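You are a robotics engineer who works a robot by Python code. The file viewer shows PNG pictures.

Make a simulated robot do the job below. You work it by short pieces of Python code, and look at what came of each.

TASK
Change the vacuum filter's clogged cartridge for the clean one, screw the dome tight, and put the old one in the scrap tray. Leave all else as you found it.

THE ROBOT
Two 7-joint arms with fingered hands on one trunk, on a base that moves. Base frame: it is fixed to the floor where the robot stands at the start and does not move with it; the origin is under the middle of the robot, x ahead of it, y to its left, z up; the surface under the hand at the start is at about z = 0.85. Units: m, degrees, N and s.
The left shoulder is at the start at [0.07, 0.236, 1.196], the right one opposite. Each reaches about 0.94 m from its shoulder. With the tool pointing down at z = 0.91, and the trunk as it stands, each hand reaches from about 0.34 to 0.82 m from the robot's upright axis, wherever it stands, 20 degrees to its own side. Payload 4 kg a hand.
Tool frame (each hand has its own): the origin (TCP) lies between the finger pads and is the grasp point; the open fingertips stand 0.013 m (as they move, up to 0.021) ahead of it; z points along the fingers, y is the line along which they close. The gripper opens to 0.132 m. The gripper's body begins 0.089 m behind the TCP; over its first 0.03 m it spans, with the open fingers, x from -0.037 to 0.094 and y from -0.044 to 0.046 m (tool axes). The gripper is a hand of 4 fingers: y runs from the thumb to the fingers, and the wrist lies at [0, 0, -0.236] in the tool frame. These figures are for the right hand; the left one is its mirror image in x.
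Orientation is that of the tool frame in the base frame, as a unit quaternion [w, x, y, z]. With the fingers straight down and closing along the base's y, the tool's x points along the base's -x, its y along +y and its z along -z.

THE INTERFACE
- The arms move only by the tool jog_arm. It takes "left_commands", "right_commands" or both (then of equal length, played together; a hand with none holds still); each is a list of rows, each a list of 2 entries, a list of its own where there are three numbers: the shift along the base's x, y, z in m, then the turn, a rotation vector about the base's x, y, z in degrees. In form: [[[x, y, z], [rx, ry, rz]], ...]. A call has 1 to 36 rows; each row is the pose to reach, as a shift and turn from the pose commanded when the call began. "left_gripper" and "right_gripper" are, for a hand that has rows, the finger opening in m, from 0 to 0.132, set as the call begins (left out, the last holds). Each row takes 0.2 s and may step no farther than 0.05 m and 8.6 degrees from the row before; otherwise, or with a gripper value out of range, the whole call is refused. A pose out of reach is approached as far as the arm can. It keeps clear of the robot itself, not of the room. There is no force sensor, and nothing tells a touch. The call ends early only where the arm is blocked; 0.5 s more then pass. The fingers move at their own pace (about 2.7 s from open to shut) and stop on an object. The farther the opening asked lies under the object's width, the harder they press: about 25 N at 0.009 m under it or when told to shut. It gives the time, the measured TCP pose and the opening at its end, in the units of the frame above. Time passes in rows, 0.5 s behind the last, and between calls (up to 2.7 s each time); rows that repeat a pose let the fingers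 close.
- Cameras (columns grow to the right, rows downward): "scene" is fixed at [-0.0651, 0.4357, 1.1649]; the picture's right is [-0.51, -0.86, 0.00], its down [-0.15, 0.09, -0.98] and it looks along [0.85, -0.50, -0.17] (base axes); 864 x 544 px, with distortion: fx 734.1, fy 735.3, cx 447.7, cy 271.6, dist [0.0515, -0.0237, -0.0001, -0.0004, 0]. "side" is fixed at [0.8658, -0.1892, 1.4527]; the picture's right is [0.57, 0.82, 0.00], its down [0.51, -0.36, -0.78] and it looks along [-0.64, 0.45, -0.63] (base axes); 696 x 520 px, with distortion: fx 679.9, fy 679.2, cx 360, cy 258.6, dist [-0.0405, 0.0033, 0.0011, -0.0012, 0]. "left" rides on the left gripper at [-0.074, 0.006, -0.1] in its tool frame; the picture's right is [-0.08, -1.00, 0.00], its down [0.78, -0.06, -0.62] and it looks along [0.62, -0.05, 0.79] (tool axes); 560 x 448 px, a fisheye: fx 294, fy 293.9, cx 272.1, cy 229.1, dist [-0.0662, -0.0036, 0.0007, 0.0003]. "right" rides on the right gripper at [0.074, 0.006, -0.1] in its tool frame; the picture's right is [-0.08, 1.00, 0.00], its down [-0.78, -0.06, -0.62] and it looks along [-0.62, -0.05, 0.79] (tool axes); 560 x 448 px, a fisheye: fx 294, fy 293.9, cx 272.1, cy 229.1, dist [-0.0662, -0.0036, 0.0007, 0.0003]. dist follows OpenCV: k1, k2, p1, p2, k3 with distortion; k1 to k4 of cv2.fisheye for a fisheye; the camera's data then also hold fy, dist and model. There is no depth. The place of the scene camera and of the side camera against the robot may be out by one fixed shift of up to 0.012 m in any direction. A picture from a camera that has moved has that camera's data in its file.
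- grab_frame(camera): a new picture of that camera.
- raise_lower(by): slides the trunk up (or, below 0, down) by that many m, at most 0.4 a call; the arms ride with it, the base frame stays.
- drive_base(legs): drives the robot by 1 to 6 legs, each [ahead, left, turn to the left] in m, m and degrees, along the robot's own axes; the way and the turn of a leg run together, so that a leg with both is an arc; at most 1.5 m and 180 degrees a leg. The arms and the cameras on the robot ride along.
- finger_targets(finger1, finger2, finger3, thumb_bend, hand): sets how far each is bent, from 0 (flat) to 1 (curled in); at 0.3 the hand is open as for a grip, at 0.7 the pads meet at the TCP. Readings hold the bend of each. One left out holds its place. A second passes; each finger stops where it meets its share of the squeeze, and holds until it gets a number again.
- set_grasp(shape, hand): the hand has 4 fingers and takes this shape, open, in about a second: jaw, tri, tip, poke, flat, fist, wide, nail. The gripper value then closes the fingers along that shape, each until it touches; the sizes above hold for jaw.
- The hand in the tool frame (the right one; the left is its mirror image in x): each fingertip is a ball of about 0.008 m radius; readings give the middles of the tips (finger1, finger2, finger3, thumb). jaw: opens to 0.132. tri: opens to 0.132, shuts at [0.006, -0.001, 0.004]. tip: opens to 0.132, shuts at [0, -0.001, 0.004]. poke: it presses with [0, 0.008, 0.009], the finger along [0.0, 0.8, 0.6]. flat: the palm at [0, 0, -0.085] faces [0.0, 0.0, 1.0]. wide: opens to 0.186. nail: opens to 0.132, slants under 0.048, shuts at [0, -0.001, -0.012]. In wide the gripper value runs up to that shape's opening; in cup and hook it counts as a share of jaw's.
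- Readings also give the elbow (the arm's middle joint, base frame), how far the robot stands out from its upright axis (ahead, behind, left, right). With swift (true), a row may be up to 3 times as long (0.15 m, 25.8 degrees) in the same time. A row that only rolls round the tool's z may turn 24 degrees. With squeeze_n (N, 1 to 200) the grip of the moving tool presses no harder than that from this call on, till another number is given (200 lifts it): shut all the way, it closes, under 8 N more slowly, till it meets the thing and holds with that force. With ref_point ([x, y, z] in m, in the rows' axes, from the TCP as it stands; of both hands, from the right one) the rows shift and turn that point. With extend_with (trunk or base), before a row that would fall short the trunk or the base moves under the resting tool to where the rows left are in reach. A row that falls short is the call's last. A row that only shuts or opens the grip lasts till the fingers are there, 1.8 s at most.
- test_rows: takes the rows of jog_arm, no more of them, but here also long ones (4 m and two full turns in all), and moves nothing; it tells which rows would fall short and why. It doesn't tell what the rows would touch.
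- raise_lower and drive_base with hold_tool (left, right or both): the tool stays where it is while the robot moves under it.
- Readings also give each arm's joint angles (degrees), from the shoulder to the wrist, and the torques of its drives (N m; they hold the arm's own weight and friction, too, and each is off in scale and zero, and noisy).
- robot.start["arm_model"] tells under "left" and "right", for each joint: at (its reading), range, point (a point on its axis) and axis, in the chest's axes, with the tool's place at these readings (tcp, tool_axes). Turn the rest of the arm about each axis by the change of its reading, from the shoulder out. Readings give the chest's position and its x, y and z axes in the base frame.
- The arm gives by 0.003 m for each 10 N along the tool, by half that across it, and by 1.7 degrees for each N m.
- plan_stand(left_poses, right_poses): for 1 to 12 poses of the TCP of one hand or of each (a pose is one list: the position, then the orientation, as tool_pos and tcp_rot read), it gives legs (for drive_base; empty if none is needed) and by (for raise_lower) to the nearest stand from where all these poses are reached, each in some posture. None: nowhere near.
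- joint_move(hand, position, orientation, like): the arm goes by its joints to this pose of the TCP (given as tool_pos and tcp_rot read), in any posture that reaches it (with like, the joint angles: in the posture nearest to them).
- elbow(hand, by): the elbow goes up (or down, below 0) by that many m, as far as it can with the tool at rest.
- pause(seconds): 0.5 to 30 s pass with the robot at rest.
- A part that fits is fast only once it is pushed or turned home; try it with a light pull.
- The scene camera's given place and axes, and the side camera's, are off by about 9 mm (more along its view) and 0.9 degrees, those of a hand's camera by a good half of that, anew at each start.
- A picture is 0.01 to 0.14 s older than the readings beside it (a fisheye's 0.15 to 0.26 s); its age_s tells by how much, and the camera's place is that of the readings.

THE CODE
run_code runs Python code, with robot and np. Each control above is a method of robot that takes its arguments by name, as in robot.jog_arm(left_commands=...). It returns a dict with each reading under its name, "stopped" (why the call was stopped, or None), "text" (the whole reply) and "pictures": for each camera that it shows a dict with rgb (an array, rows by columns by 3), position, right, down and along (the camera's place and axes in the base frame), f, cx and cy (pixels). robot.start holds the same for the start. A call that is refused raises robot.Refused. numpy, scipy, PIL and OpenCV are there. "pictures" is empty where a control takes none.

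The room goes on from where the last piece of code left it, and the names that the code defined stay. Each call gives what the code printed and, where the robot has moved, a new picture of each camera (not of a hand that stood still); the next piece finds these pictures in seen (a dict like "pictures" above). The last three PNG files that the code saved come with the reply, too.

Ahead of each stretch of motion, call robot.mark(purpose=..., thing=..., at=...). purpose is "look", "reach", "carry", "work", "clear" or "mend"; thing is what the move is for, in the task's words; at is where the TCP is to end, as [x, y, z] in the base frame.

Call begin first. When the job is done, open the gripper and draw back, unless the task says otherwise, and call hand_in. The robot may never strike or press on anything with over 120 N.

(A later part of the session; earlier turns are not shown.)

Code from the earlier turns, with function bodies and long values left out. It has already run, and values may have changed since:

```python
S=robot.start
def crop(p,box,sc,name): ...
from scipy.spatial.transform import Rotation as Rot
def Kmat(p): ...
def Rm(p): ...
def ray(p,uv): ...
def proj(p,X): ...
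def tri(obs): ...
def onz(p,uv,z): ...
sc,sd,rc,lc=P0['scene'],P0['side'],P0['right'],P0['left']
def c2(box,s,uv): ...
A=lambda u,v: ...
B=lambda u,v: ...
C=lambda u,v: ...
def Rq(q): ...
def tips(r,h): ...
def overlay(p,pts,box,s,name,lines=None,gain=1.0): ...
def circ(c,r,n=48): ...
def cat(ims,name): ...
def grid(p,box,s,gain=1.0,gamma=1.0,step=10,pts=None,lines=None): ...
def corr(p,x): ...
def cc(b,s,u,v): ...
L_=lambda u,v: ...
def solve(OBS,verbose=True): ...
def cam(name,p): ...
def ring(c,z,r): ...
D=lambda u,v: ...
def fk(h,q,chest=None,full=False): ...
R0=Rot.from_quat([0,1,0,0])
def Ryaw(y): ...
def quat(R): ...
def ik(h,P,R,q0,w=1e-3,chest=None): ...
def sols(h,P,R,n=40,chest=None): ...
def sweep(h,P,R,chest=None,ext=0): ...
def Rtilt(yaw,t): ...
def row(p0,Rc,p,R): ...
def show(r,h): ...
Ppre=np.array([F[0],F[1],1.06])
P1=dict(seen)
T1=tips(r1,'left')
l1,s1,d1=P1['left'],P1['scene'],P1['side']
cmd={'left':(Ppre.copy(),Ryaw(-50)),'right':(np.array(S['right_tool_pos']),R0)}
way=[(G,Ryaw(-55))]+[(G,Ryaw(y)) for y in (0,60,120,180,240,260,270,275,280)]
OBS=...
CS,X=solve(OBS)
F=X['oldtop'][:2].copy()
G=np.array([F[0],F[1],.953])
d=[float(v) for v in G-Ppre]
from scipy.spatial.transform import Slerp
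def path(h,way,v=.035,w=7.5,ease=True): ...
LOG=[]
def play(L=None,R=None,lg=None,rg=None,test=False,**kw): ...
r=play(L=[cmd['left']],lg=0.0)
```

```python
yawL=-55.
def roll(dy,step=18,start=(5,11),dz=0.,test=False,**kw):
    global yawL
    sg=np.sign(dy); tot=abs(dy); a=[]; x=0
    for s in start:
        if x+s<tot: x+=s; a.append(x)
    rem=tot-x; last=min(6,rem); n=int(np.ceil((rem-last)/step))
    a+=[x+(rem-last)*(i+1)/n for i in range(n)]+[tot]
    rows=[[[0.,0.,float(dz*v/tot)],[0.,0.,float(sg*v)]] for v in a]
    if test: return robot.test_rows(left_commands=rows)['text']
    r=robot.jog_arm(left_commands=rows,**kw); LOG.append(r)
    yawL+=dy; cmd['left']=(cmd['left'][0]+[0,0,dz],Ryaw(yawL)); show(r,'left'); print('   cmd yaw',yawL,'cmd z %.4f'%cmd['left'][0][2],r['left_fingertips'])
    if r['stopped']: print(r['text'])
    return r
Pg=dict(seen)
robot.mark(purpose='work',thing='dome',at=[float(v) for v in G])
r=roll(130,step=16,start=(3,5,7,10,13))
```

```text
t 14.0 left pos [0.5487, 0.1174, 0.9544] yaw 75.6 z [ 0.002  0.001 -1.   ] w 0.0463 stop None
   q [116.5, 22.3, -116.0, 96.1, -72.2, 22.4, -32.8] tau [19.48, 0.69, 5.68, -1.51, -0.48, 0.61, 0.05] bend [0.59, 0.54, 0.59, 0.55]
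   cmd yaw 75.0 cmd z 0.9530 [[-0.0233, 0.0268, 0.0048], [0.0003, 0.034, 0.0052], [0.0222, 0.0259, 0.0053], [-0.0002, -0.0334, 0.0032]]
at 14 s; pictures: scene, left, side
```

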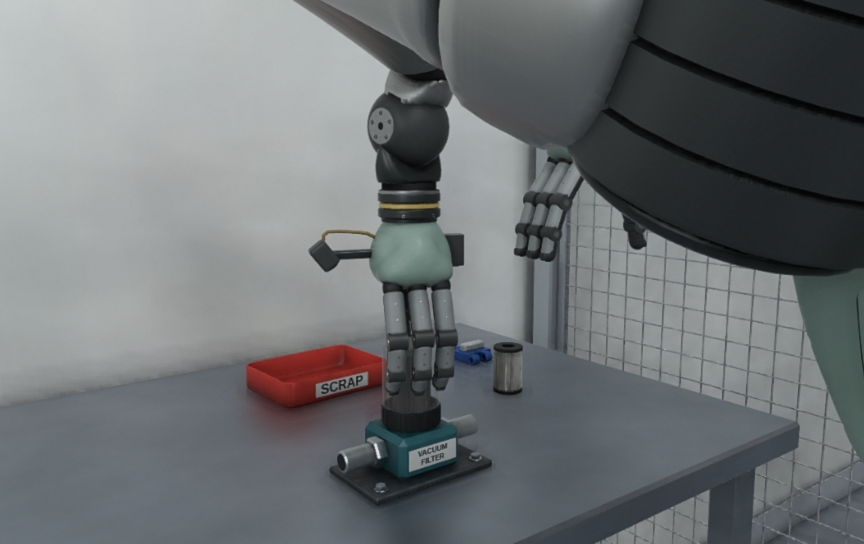

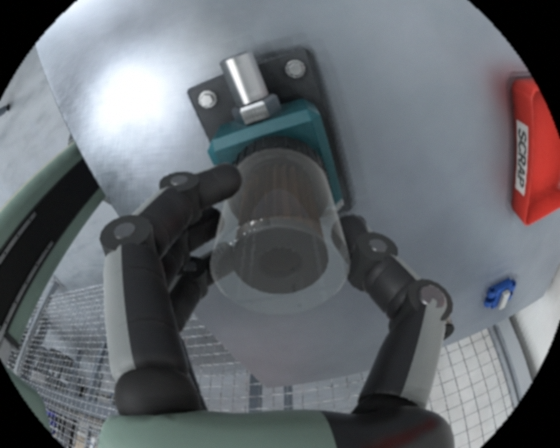

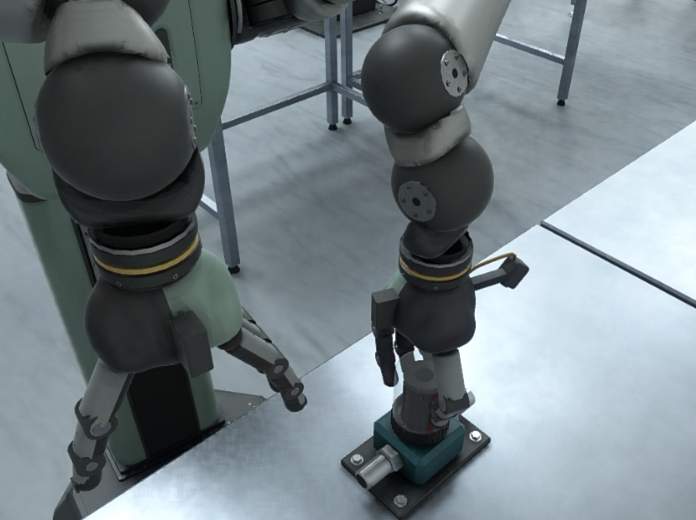

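```python
Pa=dict(seen)
def avg(camn,n=4):
    ps=[robot.grab_frame(camera=camn)['pictures'][camn] for _ in range(n)]
    p=dict(ps[-1]); p['rgb']=np.mean([q['rgb'] for q in ps],0); return p
def collar(p):
    g=p['rgb'].astype(float)[405:440,402:420]
    return g.mean(1)
for nm,p in(('start',sc),('grip',Pg['scene']),('130',Pa['scene'])):
    c=collar(p); print(nm,np.round(c[22:32,1]),np.round(c[4:12,0]))
cat([grid(p,(375,385,450,445),7,gamma=.55) for p in (Pg['scene'],Pa['scene'])],'a.png')
cat([grid(p,(215,120,345,210),6,gamma=.55) for p in (Pg['left'],Pa['left'])],'b.png')
cat([grid(p,(380,395,460,455),7,gamma=.55) for p in (Pg['side'],Pa['side'])],'c.png')
```

```text
start [25. 25. 24. 23. 22. 24. 37. 47. 54. 59.] [52. 51. 49. 48. 46. 35. 27. 26.]
grip [26. 25. 24. 24. 23. 25. 36. 47. 54. 60.] [54. 52. 50. 48. 48. 35. 28. 27.]
130 [24. 25. 25. 24. 24. 28. 38. 42. 48. 55.] [50. 49. 48. 46. 35. 27. 26. 26.]
at 14 s; pictures: a.png, b.png, c.png
```

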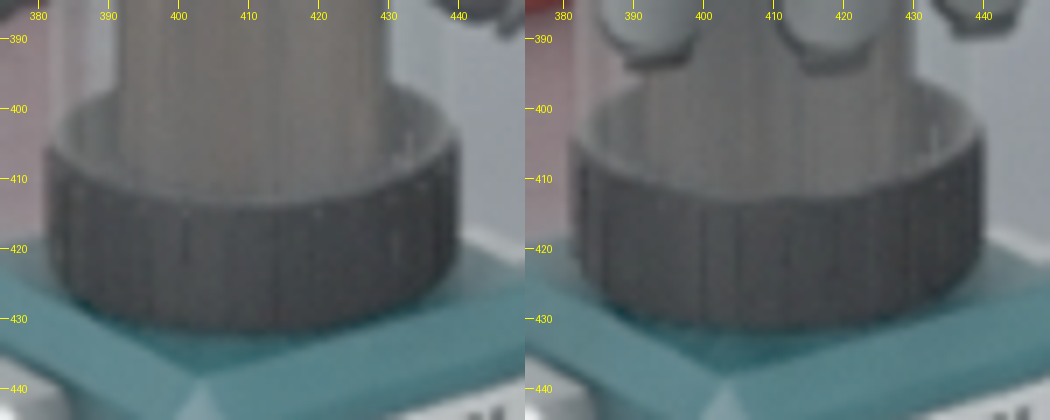

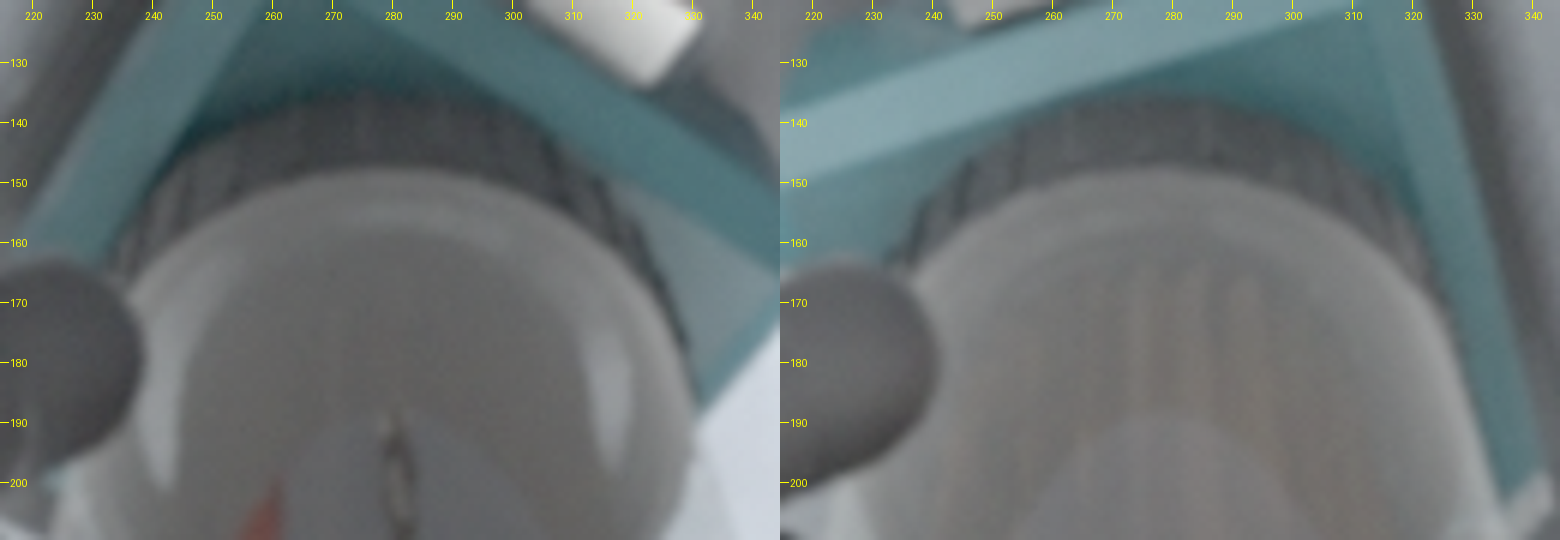

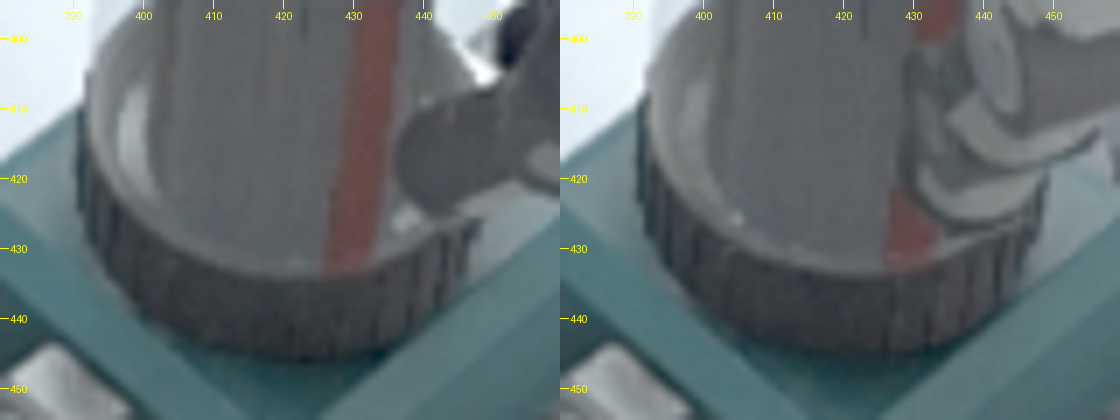

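```python
try:
    r=roll(200,step=20,start=(8,15),dz=.0045)
except robot.Refused as e:
    print('refused',e)
```

```text
t 16.7 left pos [0.5491, 0.1191, 0.9563] yaw -84.9 z [-0.003  0.003 -1.   ] w 0.0463 stop None
   q [116.1, 22.5, -115.1, 96.1, -73.0, 22.1, 166.7] tau [23.35, 0.33, 7.47, -2.89, -0.03, -0.04, 0.03] bend [0.59, 0.54, 0.59, 0.55]
   cmd yaw 275.0 cmd z 0.9575 [[-0.0233, 0.0268, 0.0048], [0.0, 0.0346, 0.0053], [0.0222, 0.0259, 0.0053], [-0.0002, -0.0334, 0.0032]]
at 17 s; pictures: scene, left, side
```

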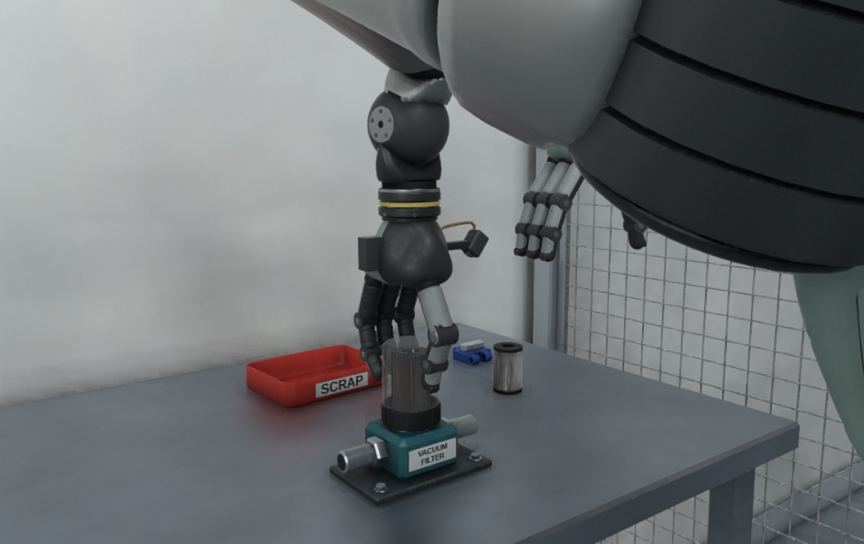

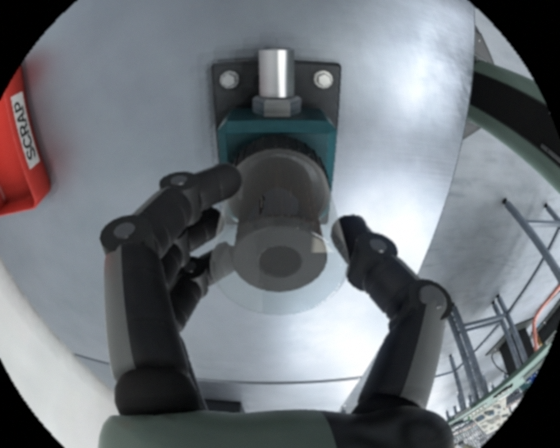

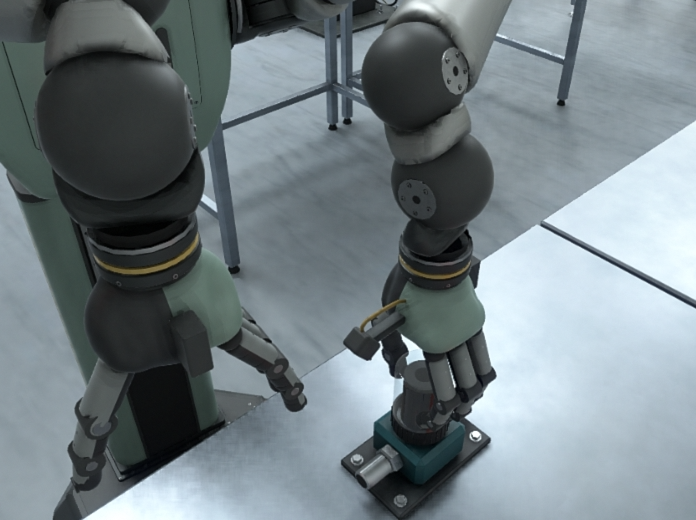

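```python
def rewind(dy,dz=0.,opening=.072):
    global yawL
    sg=np.sign(dy); tot=abs(dy); n=int(np.ceil((tot-22)/23.))
    a=[12+(tot-22)*i/n for i in range(n+1)]+[tot]
    rows=[[[0.,0.,0.],[0.,0.,0.]]]+[[[0.,0.,float(dz*v/tot)],[0.,0.,float(sg*v)]] for v in a]
    r=robot.jog_arm(left_commands=rows,left_gripper=opening); LOG.append(r)
    yawL+=dy; cmd['left']=(cmd['left'][0]+[0,0,dz],Ryaw(yawL)); show(r,'left'); print('   cmd yaw',yawL,'cmd z %.4f'%cmd['left'][0][2])
    if r['stopped']: print(r['text'])
    return r
Pb=dict(seen)
c=collar(Pb['scene']); print('330',np.round(c[20:32,1]),np.round(c[2:12,0]))
r=rewind(-330,dz=-.0025)
r=play(L=[cmd['left']],lg=0.0)
c=collar(r['pictures']['scene']); print('regrip',np.round(c[20:32,1]),np.round(c[2:12,0]))
```

```text
330 [26. 25. 25. 25. 24. 26. 40. 41. 39. 43. 50. 57.] [52. 51. 50. 51. 50. 40. 29. 28. 26. 26.]
t 21.5 left pos [0.5494, 0.1174, 0.9547] yaw -55.2 z [-0.004  0.002 -1.   ] w 0.0725 stop None
   q [125.7, 17.4, -130.1, 98.4, -57.6, 29.6, -157.9] tau [20.46, 0.46, 4.53, -3.01, 0.15, -0.13, -0.01] bend [0.48, 0.48, 0.48, 0.48]
   cmd yaw -55.0 cmd z 0.9550
t 23.0 left pos [0.5512, 0.118, 0.9552] yaw -54.9 z [-0.003  0.004 -1.   ] w 0.0494 stop None
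   q [125.7, 17.5, -130.1, 98.4, -57.6, 29.5, -157.6] tau [20.41, 0.4, 4.99, -2.84, 0.21, 0.35, -0.03] bend [0.58, 0.53, 0.58, 0.52]
Traceback (most recent call last):
  File "code20", line 15, in <module>
    c=collar(r['pictures']['scene']); print('regrip',np.round(c[20:32,1]),np.round(c[2:12,0]))
             ~~~~~~~~~~~~~^^^^^^^^^
KeyError: 'scene'
at 23 s; pictures: scene, left, side
```

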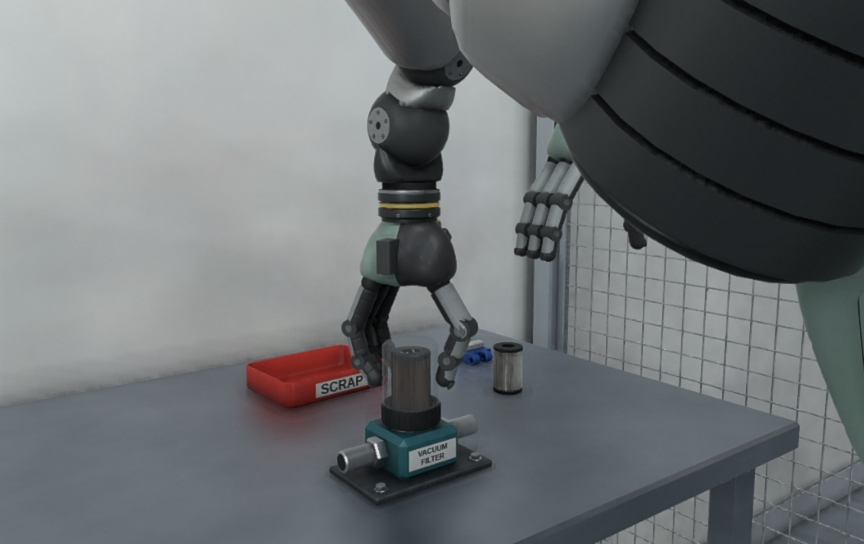

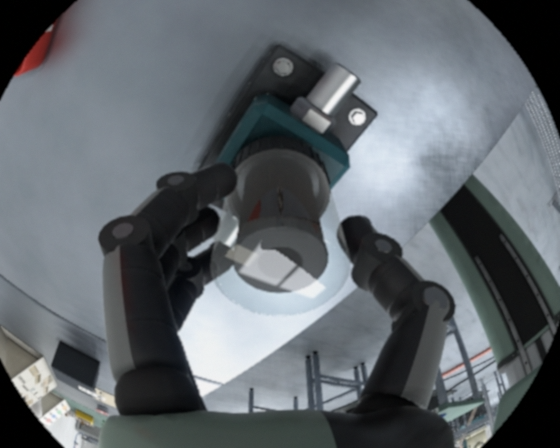

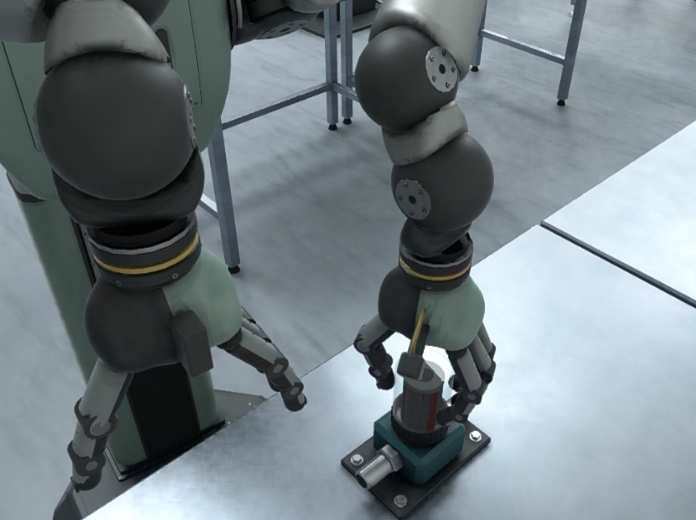

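```python
print(r['left_fingertips'])
g=robot.grab_frame(camera='scene'); print(g['text'])
c=collar(g['pictures']['scene']); print('regrip',np.round(c[20:32,1]),np.round(c[2:12,0]))
Pc=dict(seen)
cat([grid(p,(180,120,390,330),3.5,gamma=.6,step=20) for p in (Pg['left'],Pc['left'])],'b.png')
```

```text
[[-0.0224, 0.0269, 0.0058], [-0.0003, 0.035, 0.0055], [0.0231, 0.0266, 0.0061], [-0.0007, -0.0384, 0.003]]
taken
regrip [26. 26. 25. 25. 23. 26. 43. 44. 40. 43. 51. 59.] [54. 53. 53. 52. 52. 40. 30. 28. 27. 27.]
at 23 s; pictures: b.png
```

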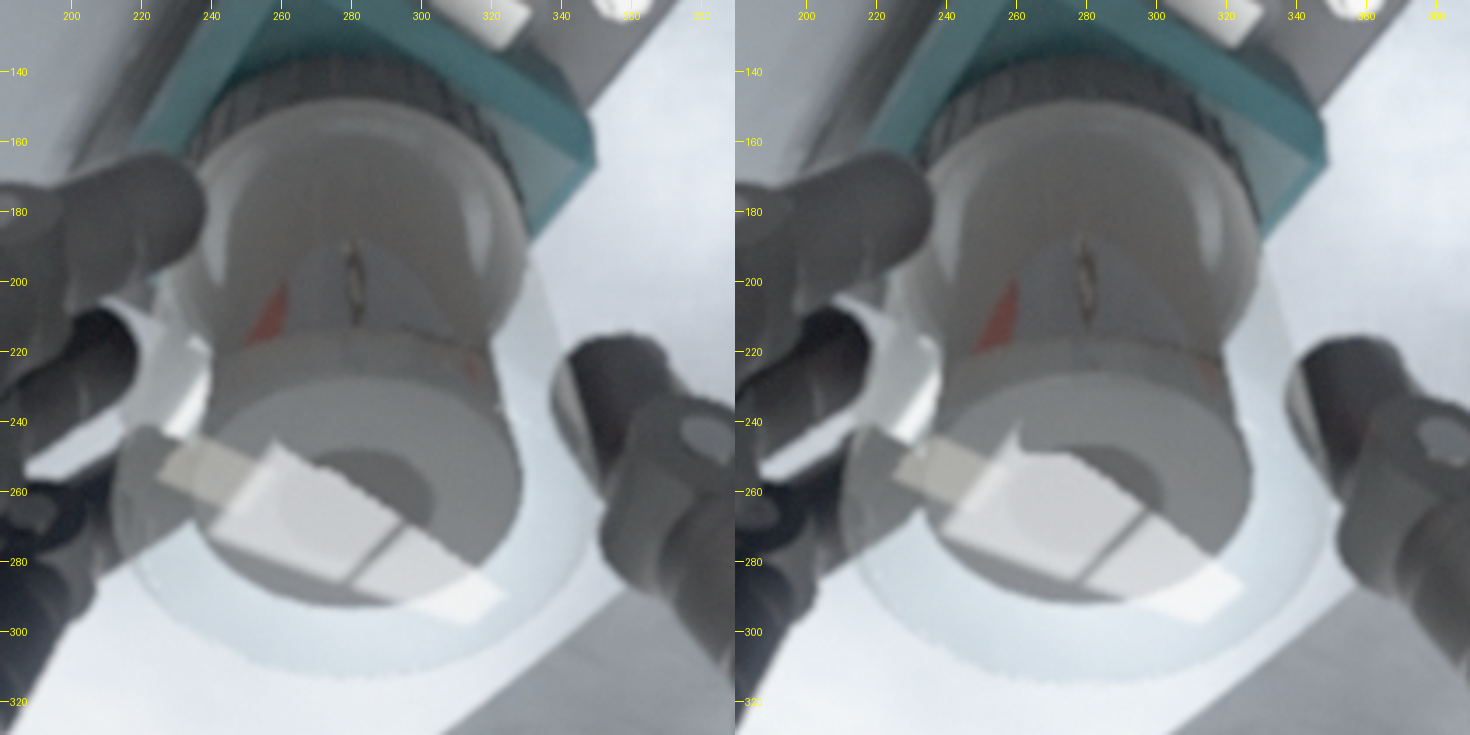

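```python
def rise(p=None):
    p=p or robot.grab_frame(camera='scene')['pictures']['scene']
    g=p['rgb'].astype(float)[385:440,402:420].mean(1)[:,0]
    # top front edge of the collar: light -> dark
    best=max(range(3,35),key=lambda i:g[i-2:i].mean()-g[i+1:i+3].mean())
    hi=g[best-3:best-1].mean(); lo=g[best+2:best+4].mean()
    e=385+best-2+np.sum(np.clip((g[best-1:best+2]-lo)/(hi-lo),0,1))+.5
    return e
e0=rise(sc); print(e0,[round((e0-rise(p))*1.07,2) for p in (Pg['scene'],Pa['scene'],Pb['scene'],Pc['scene'])])
r=roll(165,step=20,start=(8,15),dz=.0045)
print('rise mm',(e0-rise())*1.07)
```

```text
413.84638922888615 [np.float64(-0.02), np.float64(1.09), np.float64(1.85), np.float64(1.89)]
t 25.4 left pos [0.5511, 0.1166, 0.9566] yaw 110.1 z [-0.003 -0.    -1.   ] w 0.0457 stop None
   q [117.8, 22.2, -117.3, 96.7, -71.0, 23.4, 2.4] tau [25.9, 0.48, 7.79, -3.14, -0.45, 0.3, 0.04] bend [0.59, 0.54, 0.59, 0.54]
   cmd yaw 110.0 cmd z 0.9595 [[-0.0231, 0.026, 0.0056], [-0.0004, 0.0336, 0.0045], [0.0233, 0.0264, 0.0044], [-0.0006, -0.0348, 0.0025]]
rise mm 3.1588230714916
at 25 s; pictures: scene, left, side
```

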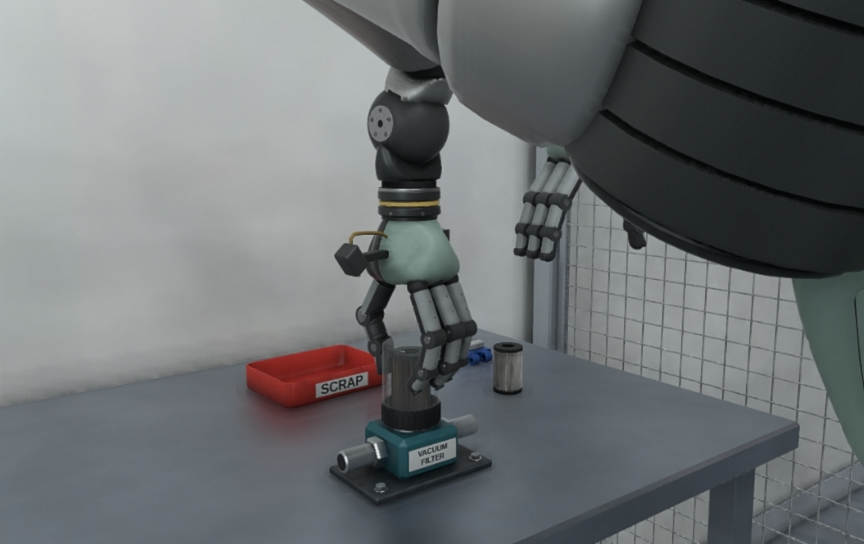

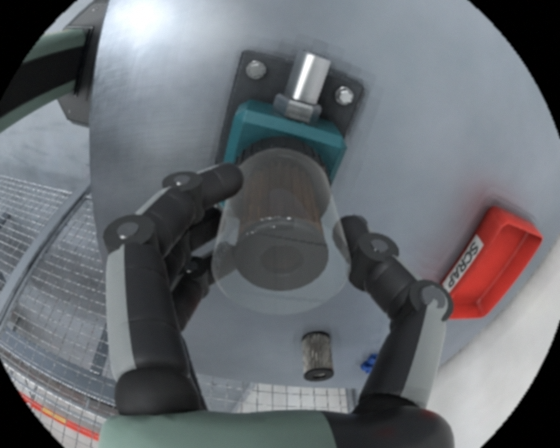

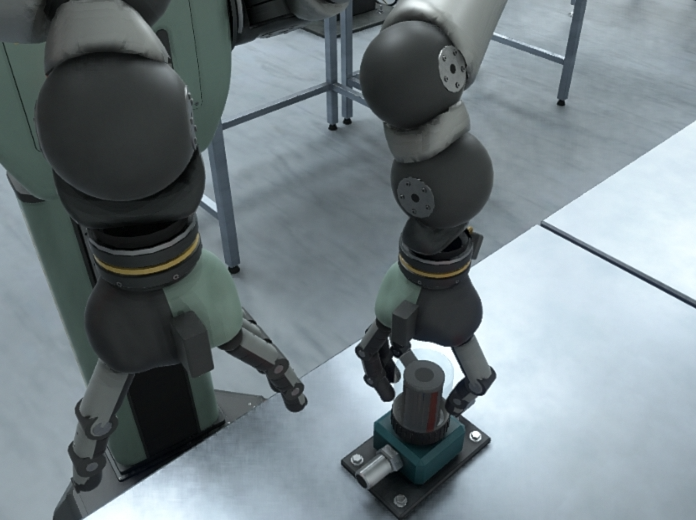

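```python
r=roll(165,step=20,start=(8,15),dz=.0008)
print('rise mm',(e0-rise())*1.07)
```

```text
t 27.8 left pos [0.55, 0.1168, 0.9571] yaw -84.7 z [ 0.003 -0.006 -1.   ] w 0.0455 stop None
   q [115.4, 23.4, -113.1, 96.2, -74.7, 21.3, 166.4] tau [25.13, 0.7, 8.14, -3.02, -0.3, 0.21, 0.07] bend [0.59, 0.54, 0.59, 0.54]
   cmd yaw 275.0 cmd z 0.9603 [[-0.0231, 0.026, 0.0056], [-0.0004, 0.0336, 0.0045], [0.0233, 0.0264, 0.0044], [-0.0006, -0.0348, 0.0025]]
rise mm 4.1839343472486235
at 28 s; pictures: scene, left, side
```

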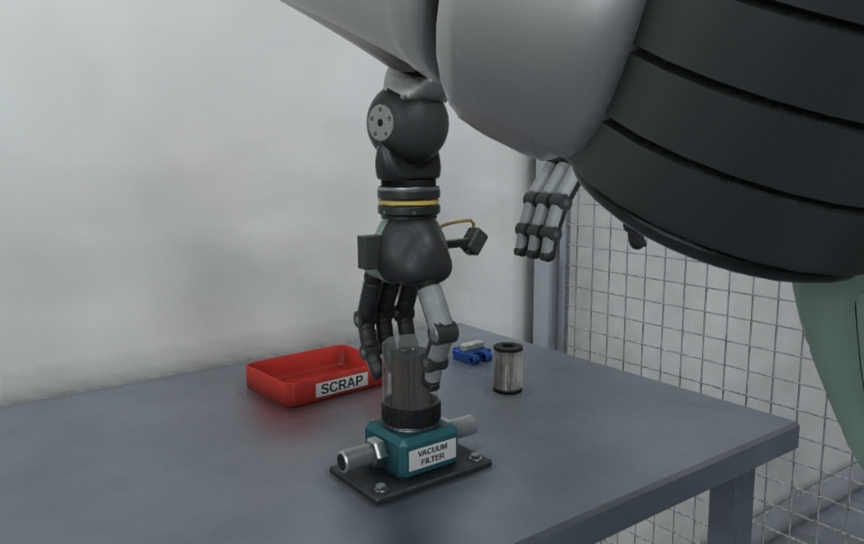

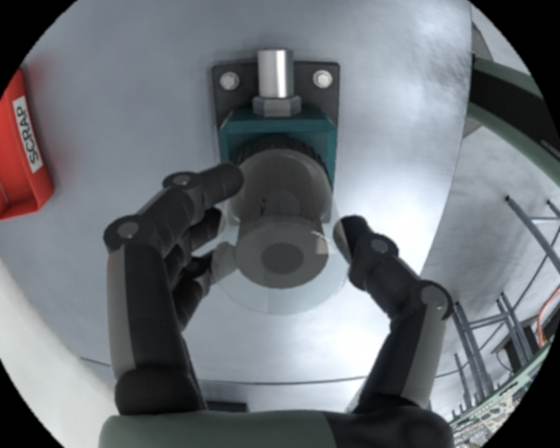

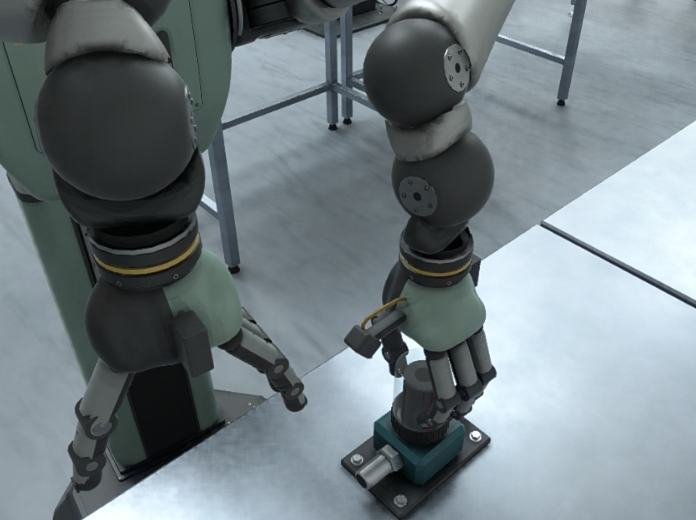

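```python
r=rewind(-330,dz=-.0033)
r=play(L=[cmd['left']]*2,lg=0.0); print(r['left_fingertips'])
r=roll(165,step=20,start=(8,15),dz=.004)
print('rise mm',(e0-rise())*1.07)
```

```text
t 32.7 left pos [0.5495, 0.1166, 0.9575] yaw -55.2 z [-0.002  0.001 -1.   ] w 0.0733 stop None
   q [127.1, 16.8, -131.7, 98.8, -55.9, 30.5, -157.1] tau [19.82, 0.4, 4.29, -3.38, 0.1, 0.06, 0.02] bend [0.48, 0.48, 0.48, 0.48]
   cmd yaw -55.0 cmd z 0.9570
t 34.4 left pos [0.5496, 0.1166, 0.9575] yaw -55.0 z [-0.002  0.001 -1.   ] w 0.0474 stop None
   q [127.1, 16.8, -131.6, 98.8, -55.9, 30.5, -156.8] tau [20.16, 0.77, 5.0, -3.15, 0.17, -0.02, 0.03] bend [0.58, 0.53, 0.58, 0.54]
[[-0.0228, 0.0285, 0.0057], [-0.0001, 0.0349, 0.0043], [0.0227, 0.0282, 0.0056], [-0.0002, -0.0353, 0.0043]]
t 36.8 left pos [0.5488, 0.1181, 0.9587] yaw 110.4 z [-0.004 -0.002 -1.   ] w 0.0462 stop None
   q [118.0, 22.1, -117.3, 96.2, -71.2, 23.9, 2.2] tau [23.49, 0.81, 7.11, -2.49, -0.42, 0.76, 0.02] bend [0.59, 0.54, 0.59, 0.55]
   cmd yaw 110.0 cmd z 0.9610 [[-0.0228, 0.0268, 0.0058], [-0.0001, 0.0349, 0.0043], [0.0227, 0.0282, 0.0056], [0.0007, -0.0334, 0.0032]]
rise mm 5.404278027419581
at 37 s; pictures: scene, left, side
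```

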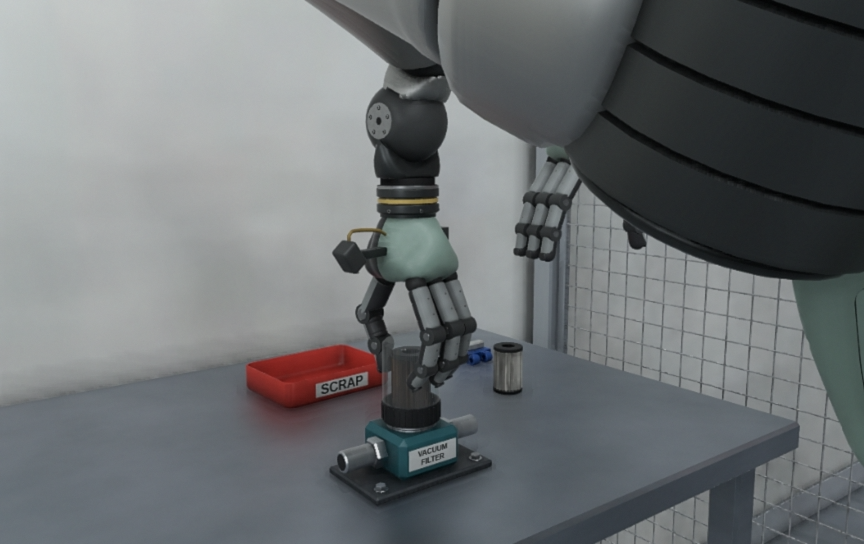

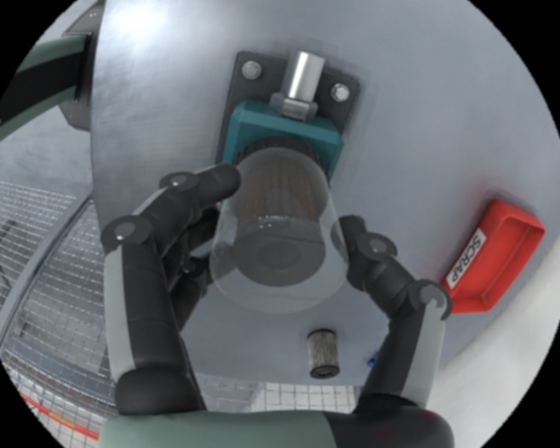

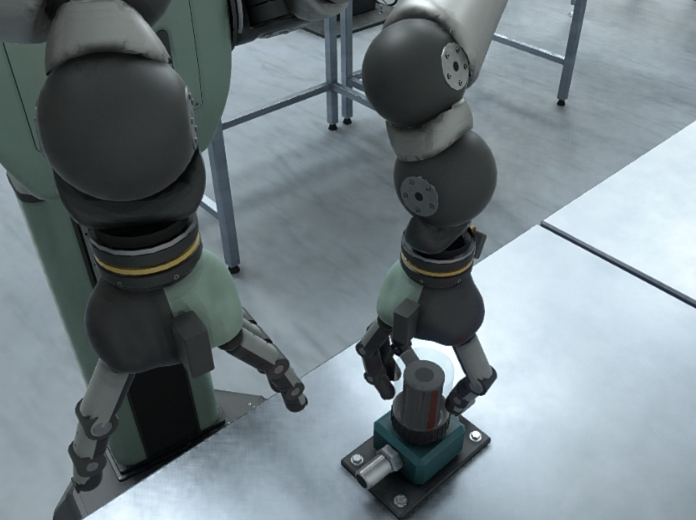

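```python
r=roll(165,step=20,start=(8,15),dz=.0014)
print('rise mm',(e0-rise())*1.07)
```

```text
t 39.1 left pos [0.549, 0.1172, 0.9592] yaw -84.7 z [-0.004 -0.002 -1.   ] w 0.0462 stop None
   q [115.8, 23.0, -113.5, 95.7, -74.7, 22.1, 166.2] tau [25.6, 1.9, 7.69, -3.69, -0.06, -0.57, 0.03] bend [0.59, 0.54, 0.59, 0.55]
   cmd yaw 275.0 cmd z 0.9624 [[-0.0228, 0.0268, 0.0058], [-0.0001, 0.0349, 0.0043], [0.0227, 0.0282, 0.0056], [0.0007, -0.0334, 0.0032]]
rise mm 6.191535092419676
at 39 s; pictures: scene, left, side
```

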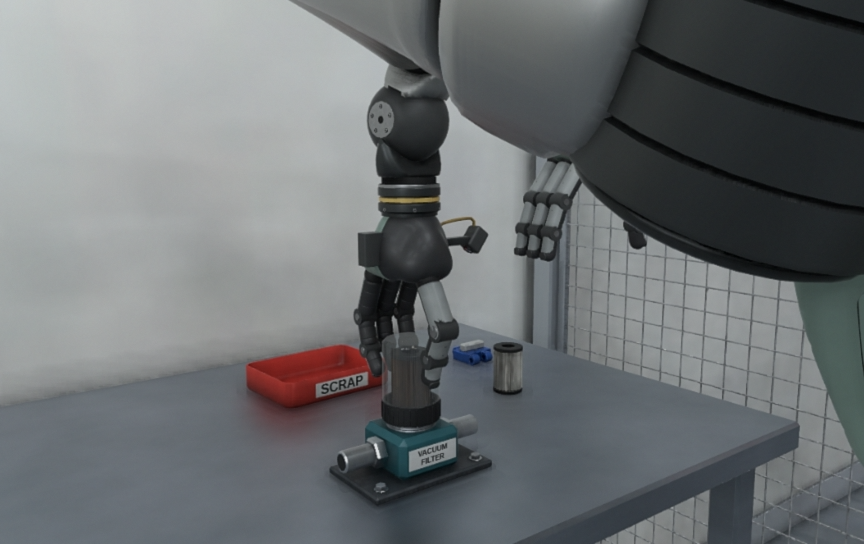

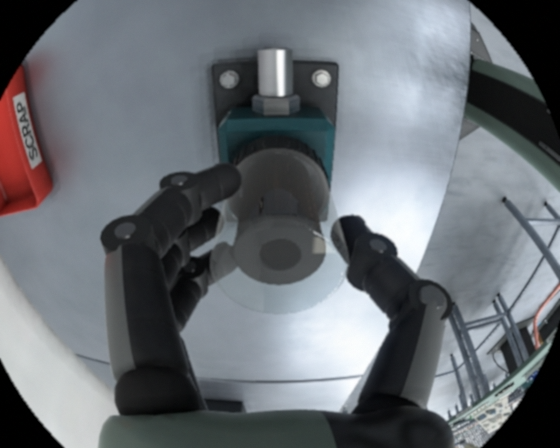

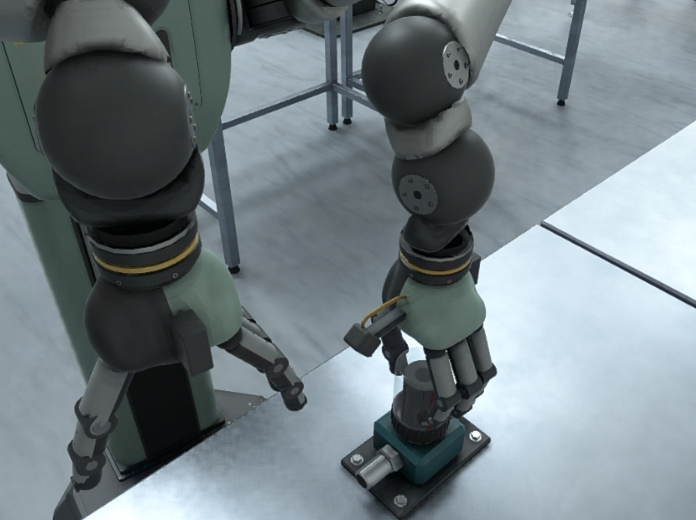

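```python
r=rewind(-330,dz=-.0034)
print('rise mm',(e0-rise())*1.07)
r=play(L=[cmd['left']]*2,lg=0.0); print(r['left_fingertips'])
r=roll(165,step=20,start=(8,15),dz=.004)
print('rise mm',(e0-rise())*1.07)
```

```text
t 43.9 left pos [0.5491, 0.117, 0.9587] yaw -55.1 z [-0.001  0.003 -1.   ] w 0.0726 stop None
   q [126.9, 17.0, -131.1, 98.6, -56.6, 30.5, -157.3] tau [20.08, 0.64, 4.42, -3.39, 0.05, 0.06, 0.01] bend [0.48, 0.48, 0.48, 0.48]
   cmd yaw -55.0 cmd z 0.9590
rise mm 6.078900752623722
t 45.8 left pos [0.5481, 0.1177, 0.9603] yaw -54.8 z [-0.004  0.002 -1.   ] w 0.0473 stop None
   q [126.9, 17.0, -131.1, 98.7, -56.7, 30.4, -157.0] tau [20.19, 0.47, 4.67, -3.28, 0.09, -0.07, 0.04] bend [0.58, 0.54, 0.59, 0.54]
[[-0.0237, 0.0264, 0.0051], [0.0, 0.0355, 0.0055], [0.0233, 0.0274, 0.0048], [-0.0003, -0.0344, 0.0033]]
t 48.3 left pos [0.5486, 0.1171, 0.9614] yaw 110.0 z [-0.003 -0.    -1.   ] w 0.046 stop None
   q [119.4, 21.7, -118.5, 96.5, -70.1, 24.9, 2.3] tau [20.18, -0.6, 5.98, -2.72, -0.01, 0.06, 0.03] bend [0.59, 0.54, 0.59, 0.54]
   cmd yaw 110.0 cmd z 0.9630 [[-0.0229, 0.026, 0.0053], [-0.0003, 0.0346, 0.0044], [0.0228, 0.0253, 0.0047], [-0.0003, -0.0344, 0.0033]]
rise mm 10.399890206251479
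at 48 s; pictures: scene, left, side
```

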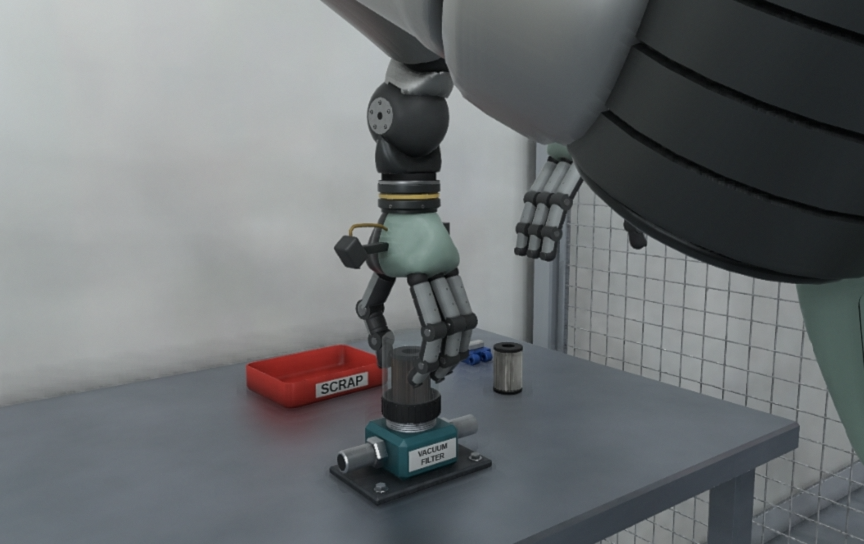

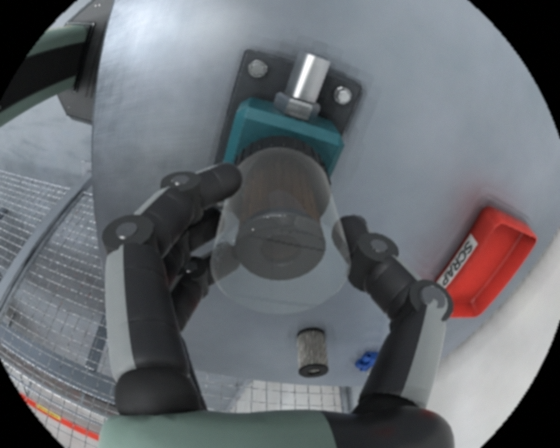

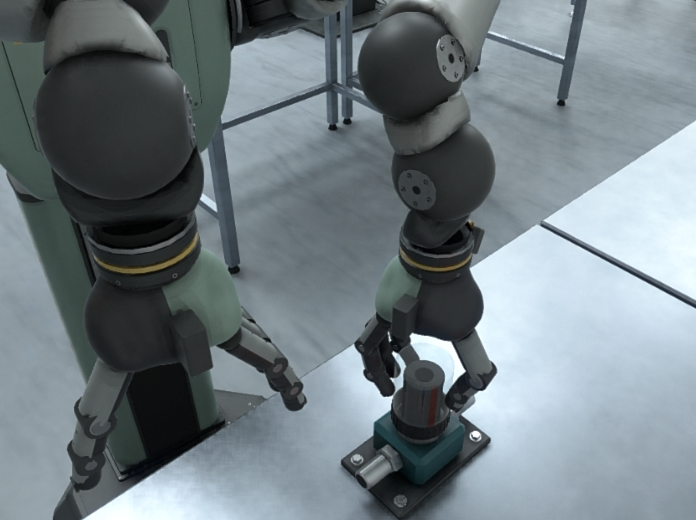

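```python
Pfree=dict(seen); rfree=r; cmd_free=(cmd['left'][0].copy(),yawL)
# tray model: centre, yaw, half sizes, rim height
def rrect(c,yaw,a,b,z,rad=.012):
    pts=[]
    for k,(sx,sy) in enumerate([(1,1),(-1,1),(-1,-1),(1,-1)]):
        for t in np.linspace(0,np.pi/2,6)+k*np.pi/2: pts.append([sx*(a-rad)+rad*np.cos(t),sy*(b-rad)+rad*np.sin(t)])
    pts=np.array(pts+[pts[0]]); dense=np.vstack([np.linspace(pts[i],pts[i+1],5) for i in range(len(pts)-1)])
    cs,sn=np.cos(np.radians(yaw)),np.sin(np.radians(yaw))
    return np.c_[dense@np.array([[cs,sn],[-sn,cs]])+c,np.full(len(dense),z)]
TC=np.array([.845,.105]); TY=9
Lt=[rrect(TC,TY,.058,.08,.883),rrect(TC,TY,.058,.08,.85)]
cat([grid(cam('scene',sc),(235,335,400,415),5,gamma=.7,lines=Lt,step=20),grid(cam('left',Pfree['left']),(420,190,550,335),4,gamma=.7,lines=Lt,step=20),grid(cam('right',rc),(345,240,420,325),5,gamma=.7,lines=Lt,step=20)],'a.png')
Rg=Rtilt(10,38); zg=Rg.apply([0,0,1])
Gold=np.array([F[0],F[1],.955])-.005*zg
way=[(Gold+[-.03,-.005,.06],Rg),(Gold,Rg),(Gold+[0,0,.06],Rg),([.84,.09,.97],Rg),(np.array([.845,.09,.895])-.005*zg,Rg)]
cmd['right']=(np.array(S['right_tool_pos']),R0)
Park=np.array([.50,.36,1.06])
pl=cmd['left'][0]
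Lrows=[[list(map(float,p-pl)),[0,0,y]] for p,y in [(pl+[0,0,.085],0)]+[(Park,0)]*5]
Rrows=[row(*cmd['right'],p,R) for p,R in [cmd['right']]+way]
print(robot.test_rows(left_commands=Lrows,right_commands=Rrows)['text'])
```

```text
right hand would fall short: row 6 (row 6: joint 2, 3 at its end (1 is at the shoulder); short by 0.048 m and 0.0 degrees; another posture of the arm reaches the last pose; with extend_with the robot looks for a place from which the rows are in reach)
left fingertips at the last pose, as now bent (base frame): [[0.468, 0.373, 1.054], [0.468, 0.348, 1.055], [0.483, 0.329, 1.055], [0.533, 0.372, 1.057]]
right fingertips at the last pose, as now bent (base frame): [[0.814, 0.159, 0.882], [0.832, 0.162, 0.896], [0.85, 0.165, 0.91], [0.857, 0.015, 0.896]]
at 48 s; pictures: scene, side, a.png
```

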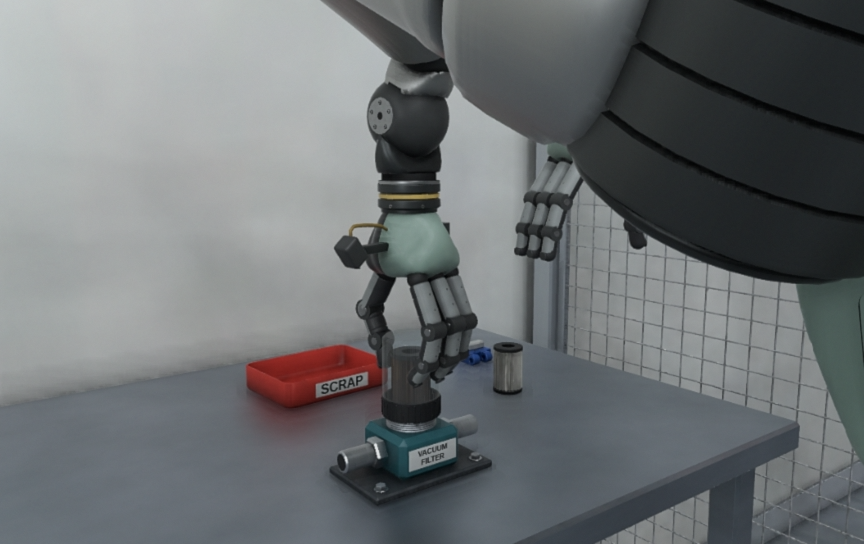

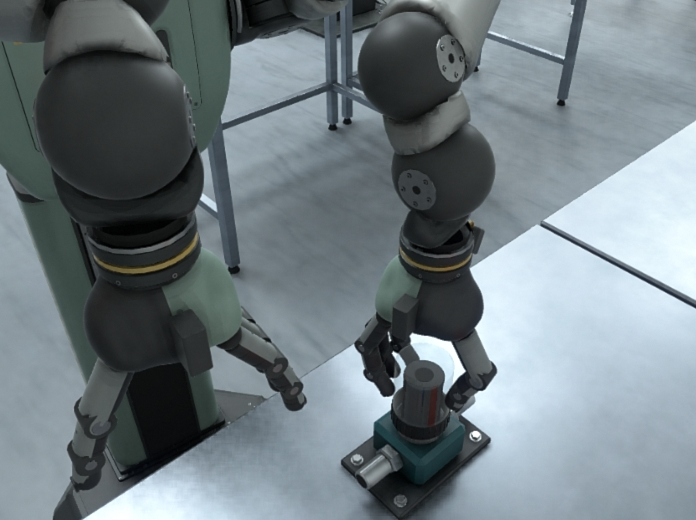

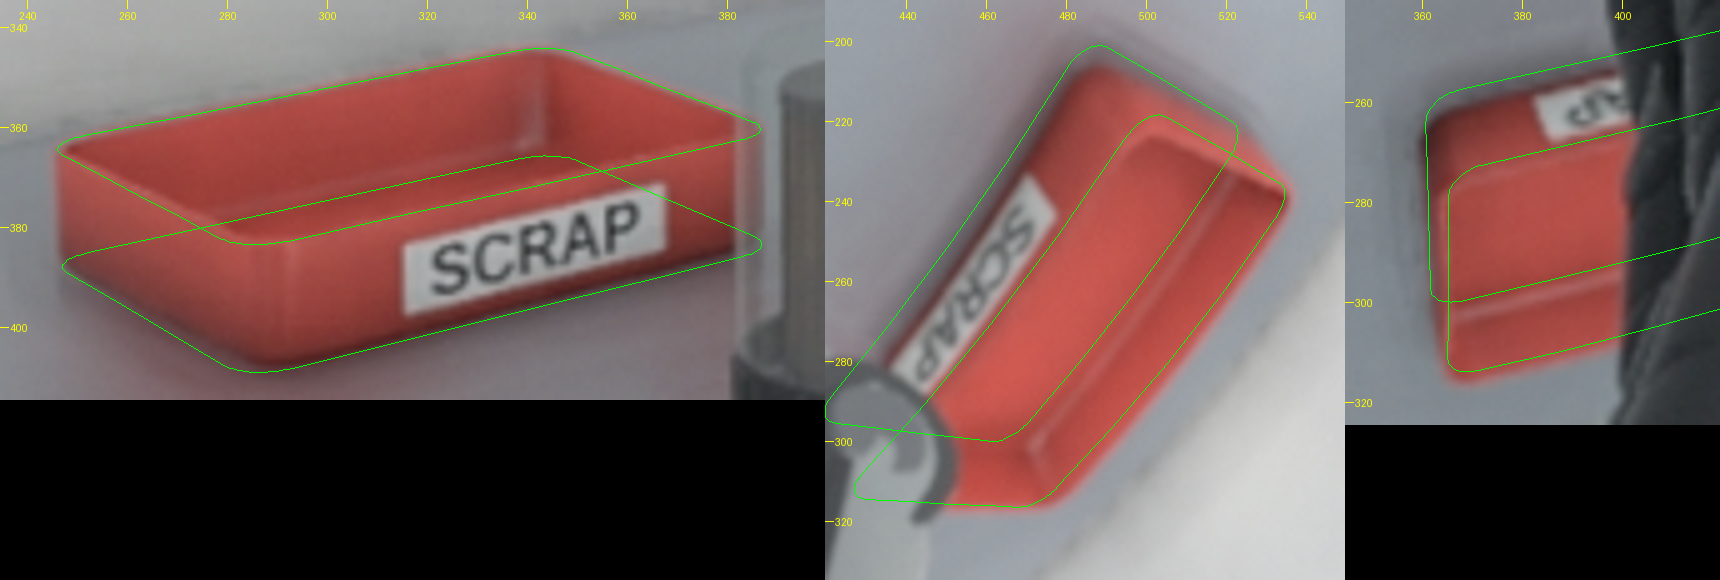

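```python
TC=np.array([.849,.103]); TY=8
for yw,t,sp in [(10,42,(.848,.08)),(16,38,(.848,.08)),(16,42,(.848,.08)),(22,38,(.848,.08)),(22,42,(.848,.08)),(16,46,(.848,.08)),(10,46,(.848,.08))]:
    Rg=Rtilt(yw,t); zg=Rg.apply([0,0,1]); Gold=np.array([F[0],F[1],.955])-.005*zg
    way=[(Gold+[-.03,-.005,.06],Rg),(Gold,Rg),(Gold+[0,0,.06],Rg),([sp[0]-.005,sp[1],.96],Rg),(np.array([*sp,.893])-.005*zg,Rg)]
    Rrows=[row(*cmd['right'],p,R) for p,R in [cmd['right']]+way]
    tx=robot.test_rows(left_commands=Lrows,right_commands=Rrows)['text'].split('\n')[0]
    q,e=ik('right',way[-1][0],Rg,np.array([95,-15,-100,30,-60,20,60.]),w=1e-2)
    print(yw,t,tx[:150],np.round(q),round(e,3))
```

```text
10 42 every row is in reach [  88.  -22. -132.   16.  -40.   10.   49.] 0.118
16 38 every row is in reach [  88.  -22. -147.   15.  -32.   25.   56.] 0.28
16 42 every row is in reach [  89.  -16. -124.   23.  -38.    6.   39.] 0.02
22 38 every row is in reach [  89.  -20. -142.   16.  -31.   25.   47.] 0.154
22 42 every row is in reach [  90.  -13. -122.   27.  -35.    8.   34.] 0.01
16 46 every row is in reach [  91.  -11. -121.   35.  -34.   -3.   41.] 0.016
10 46 every row is in reach [  90.  -15. -122.   30.  -38.   -5.   46.] 0.011
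at 48 s; pictures: scene, side
```

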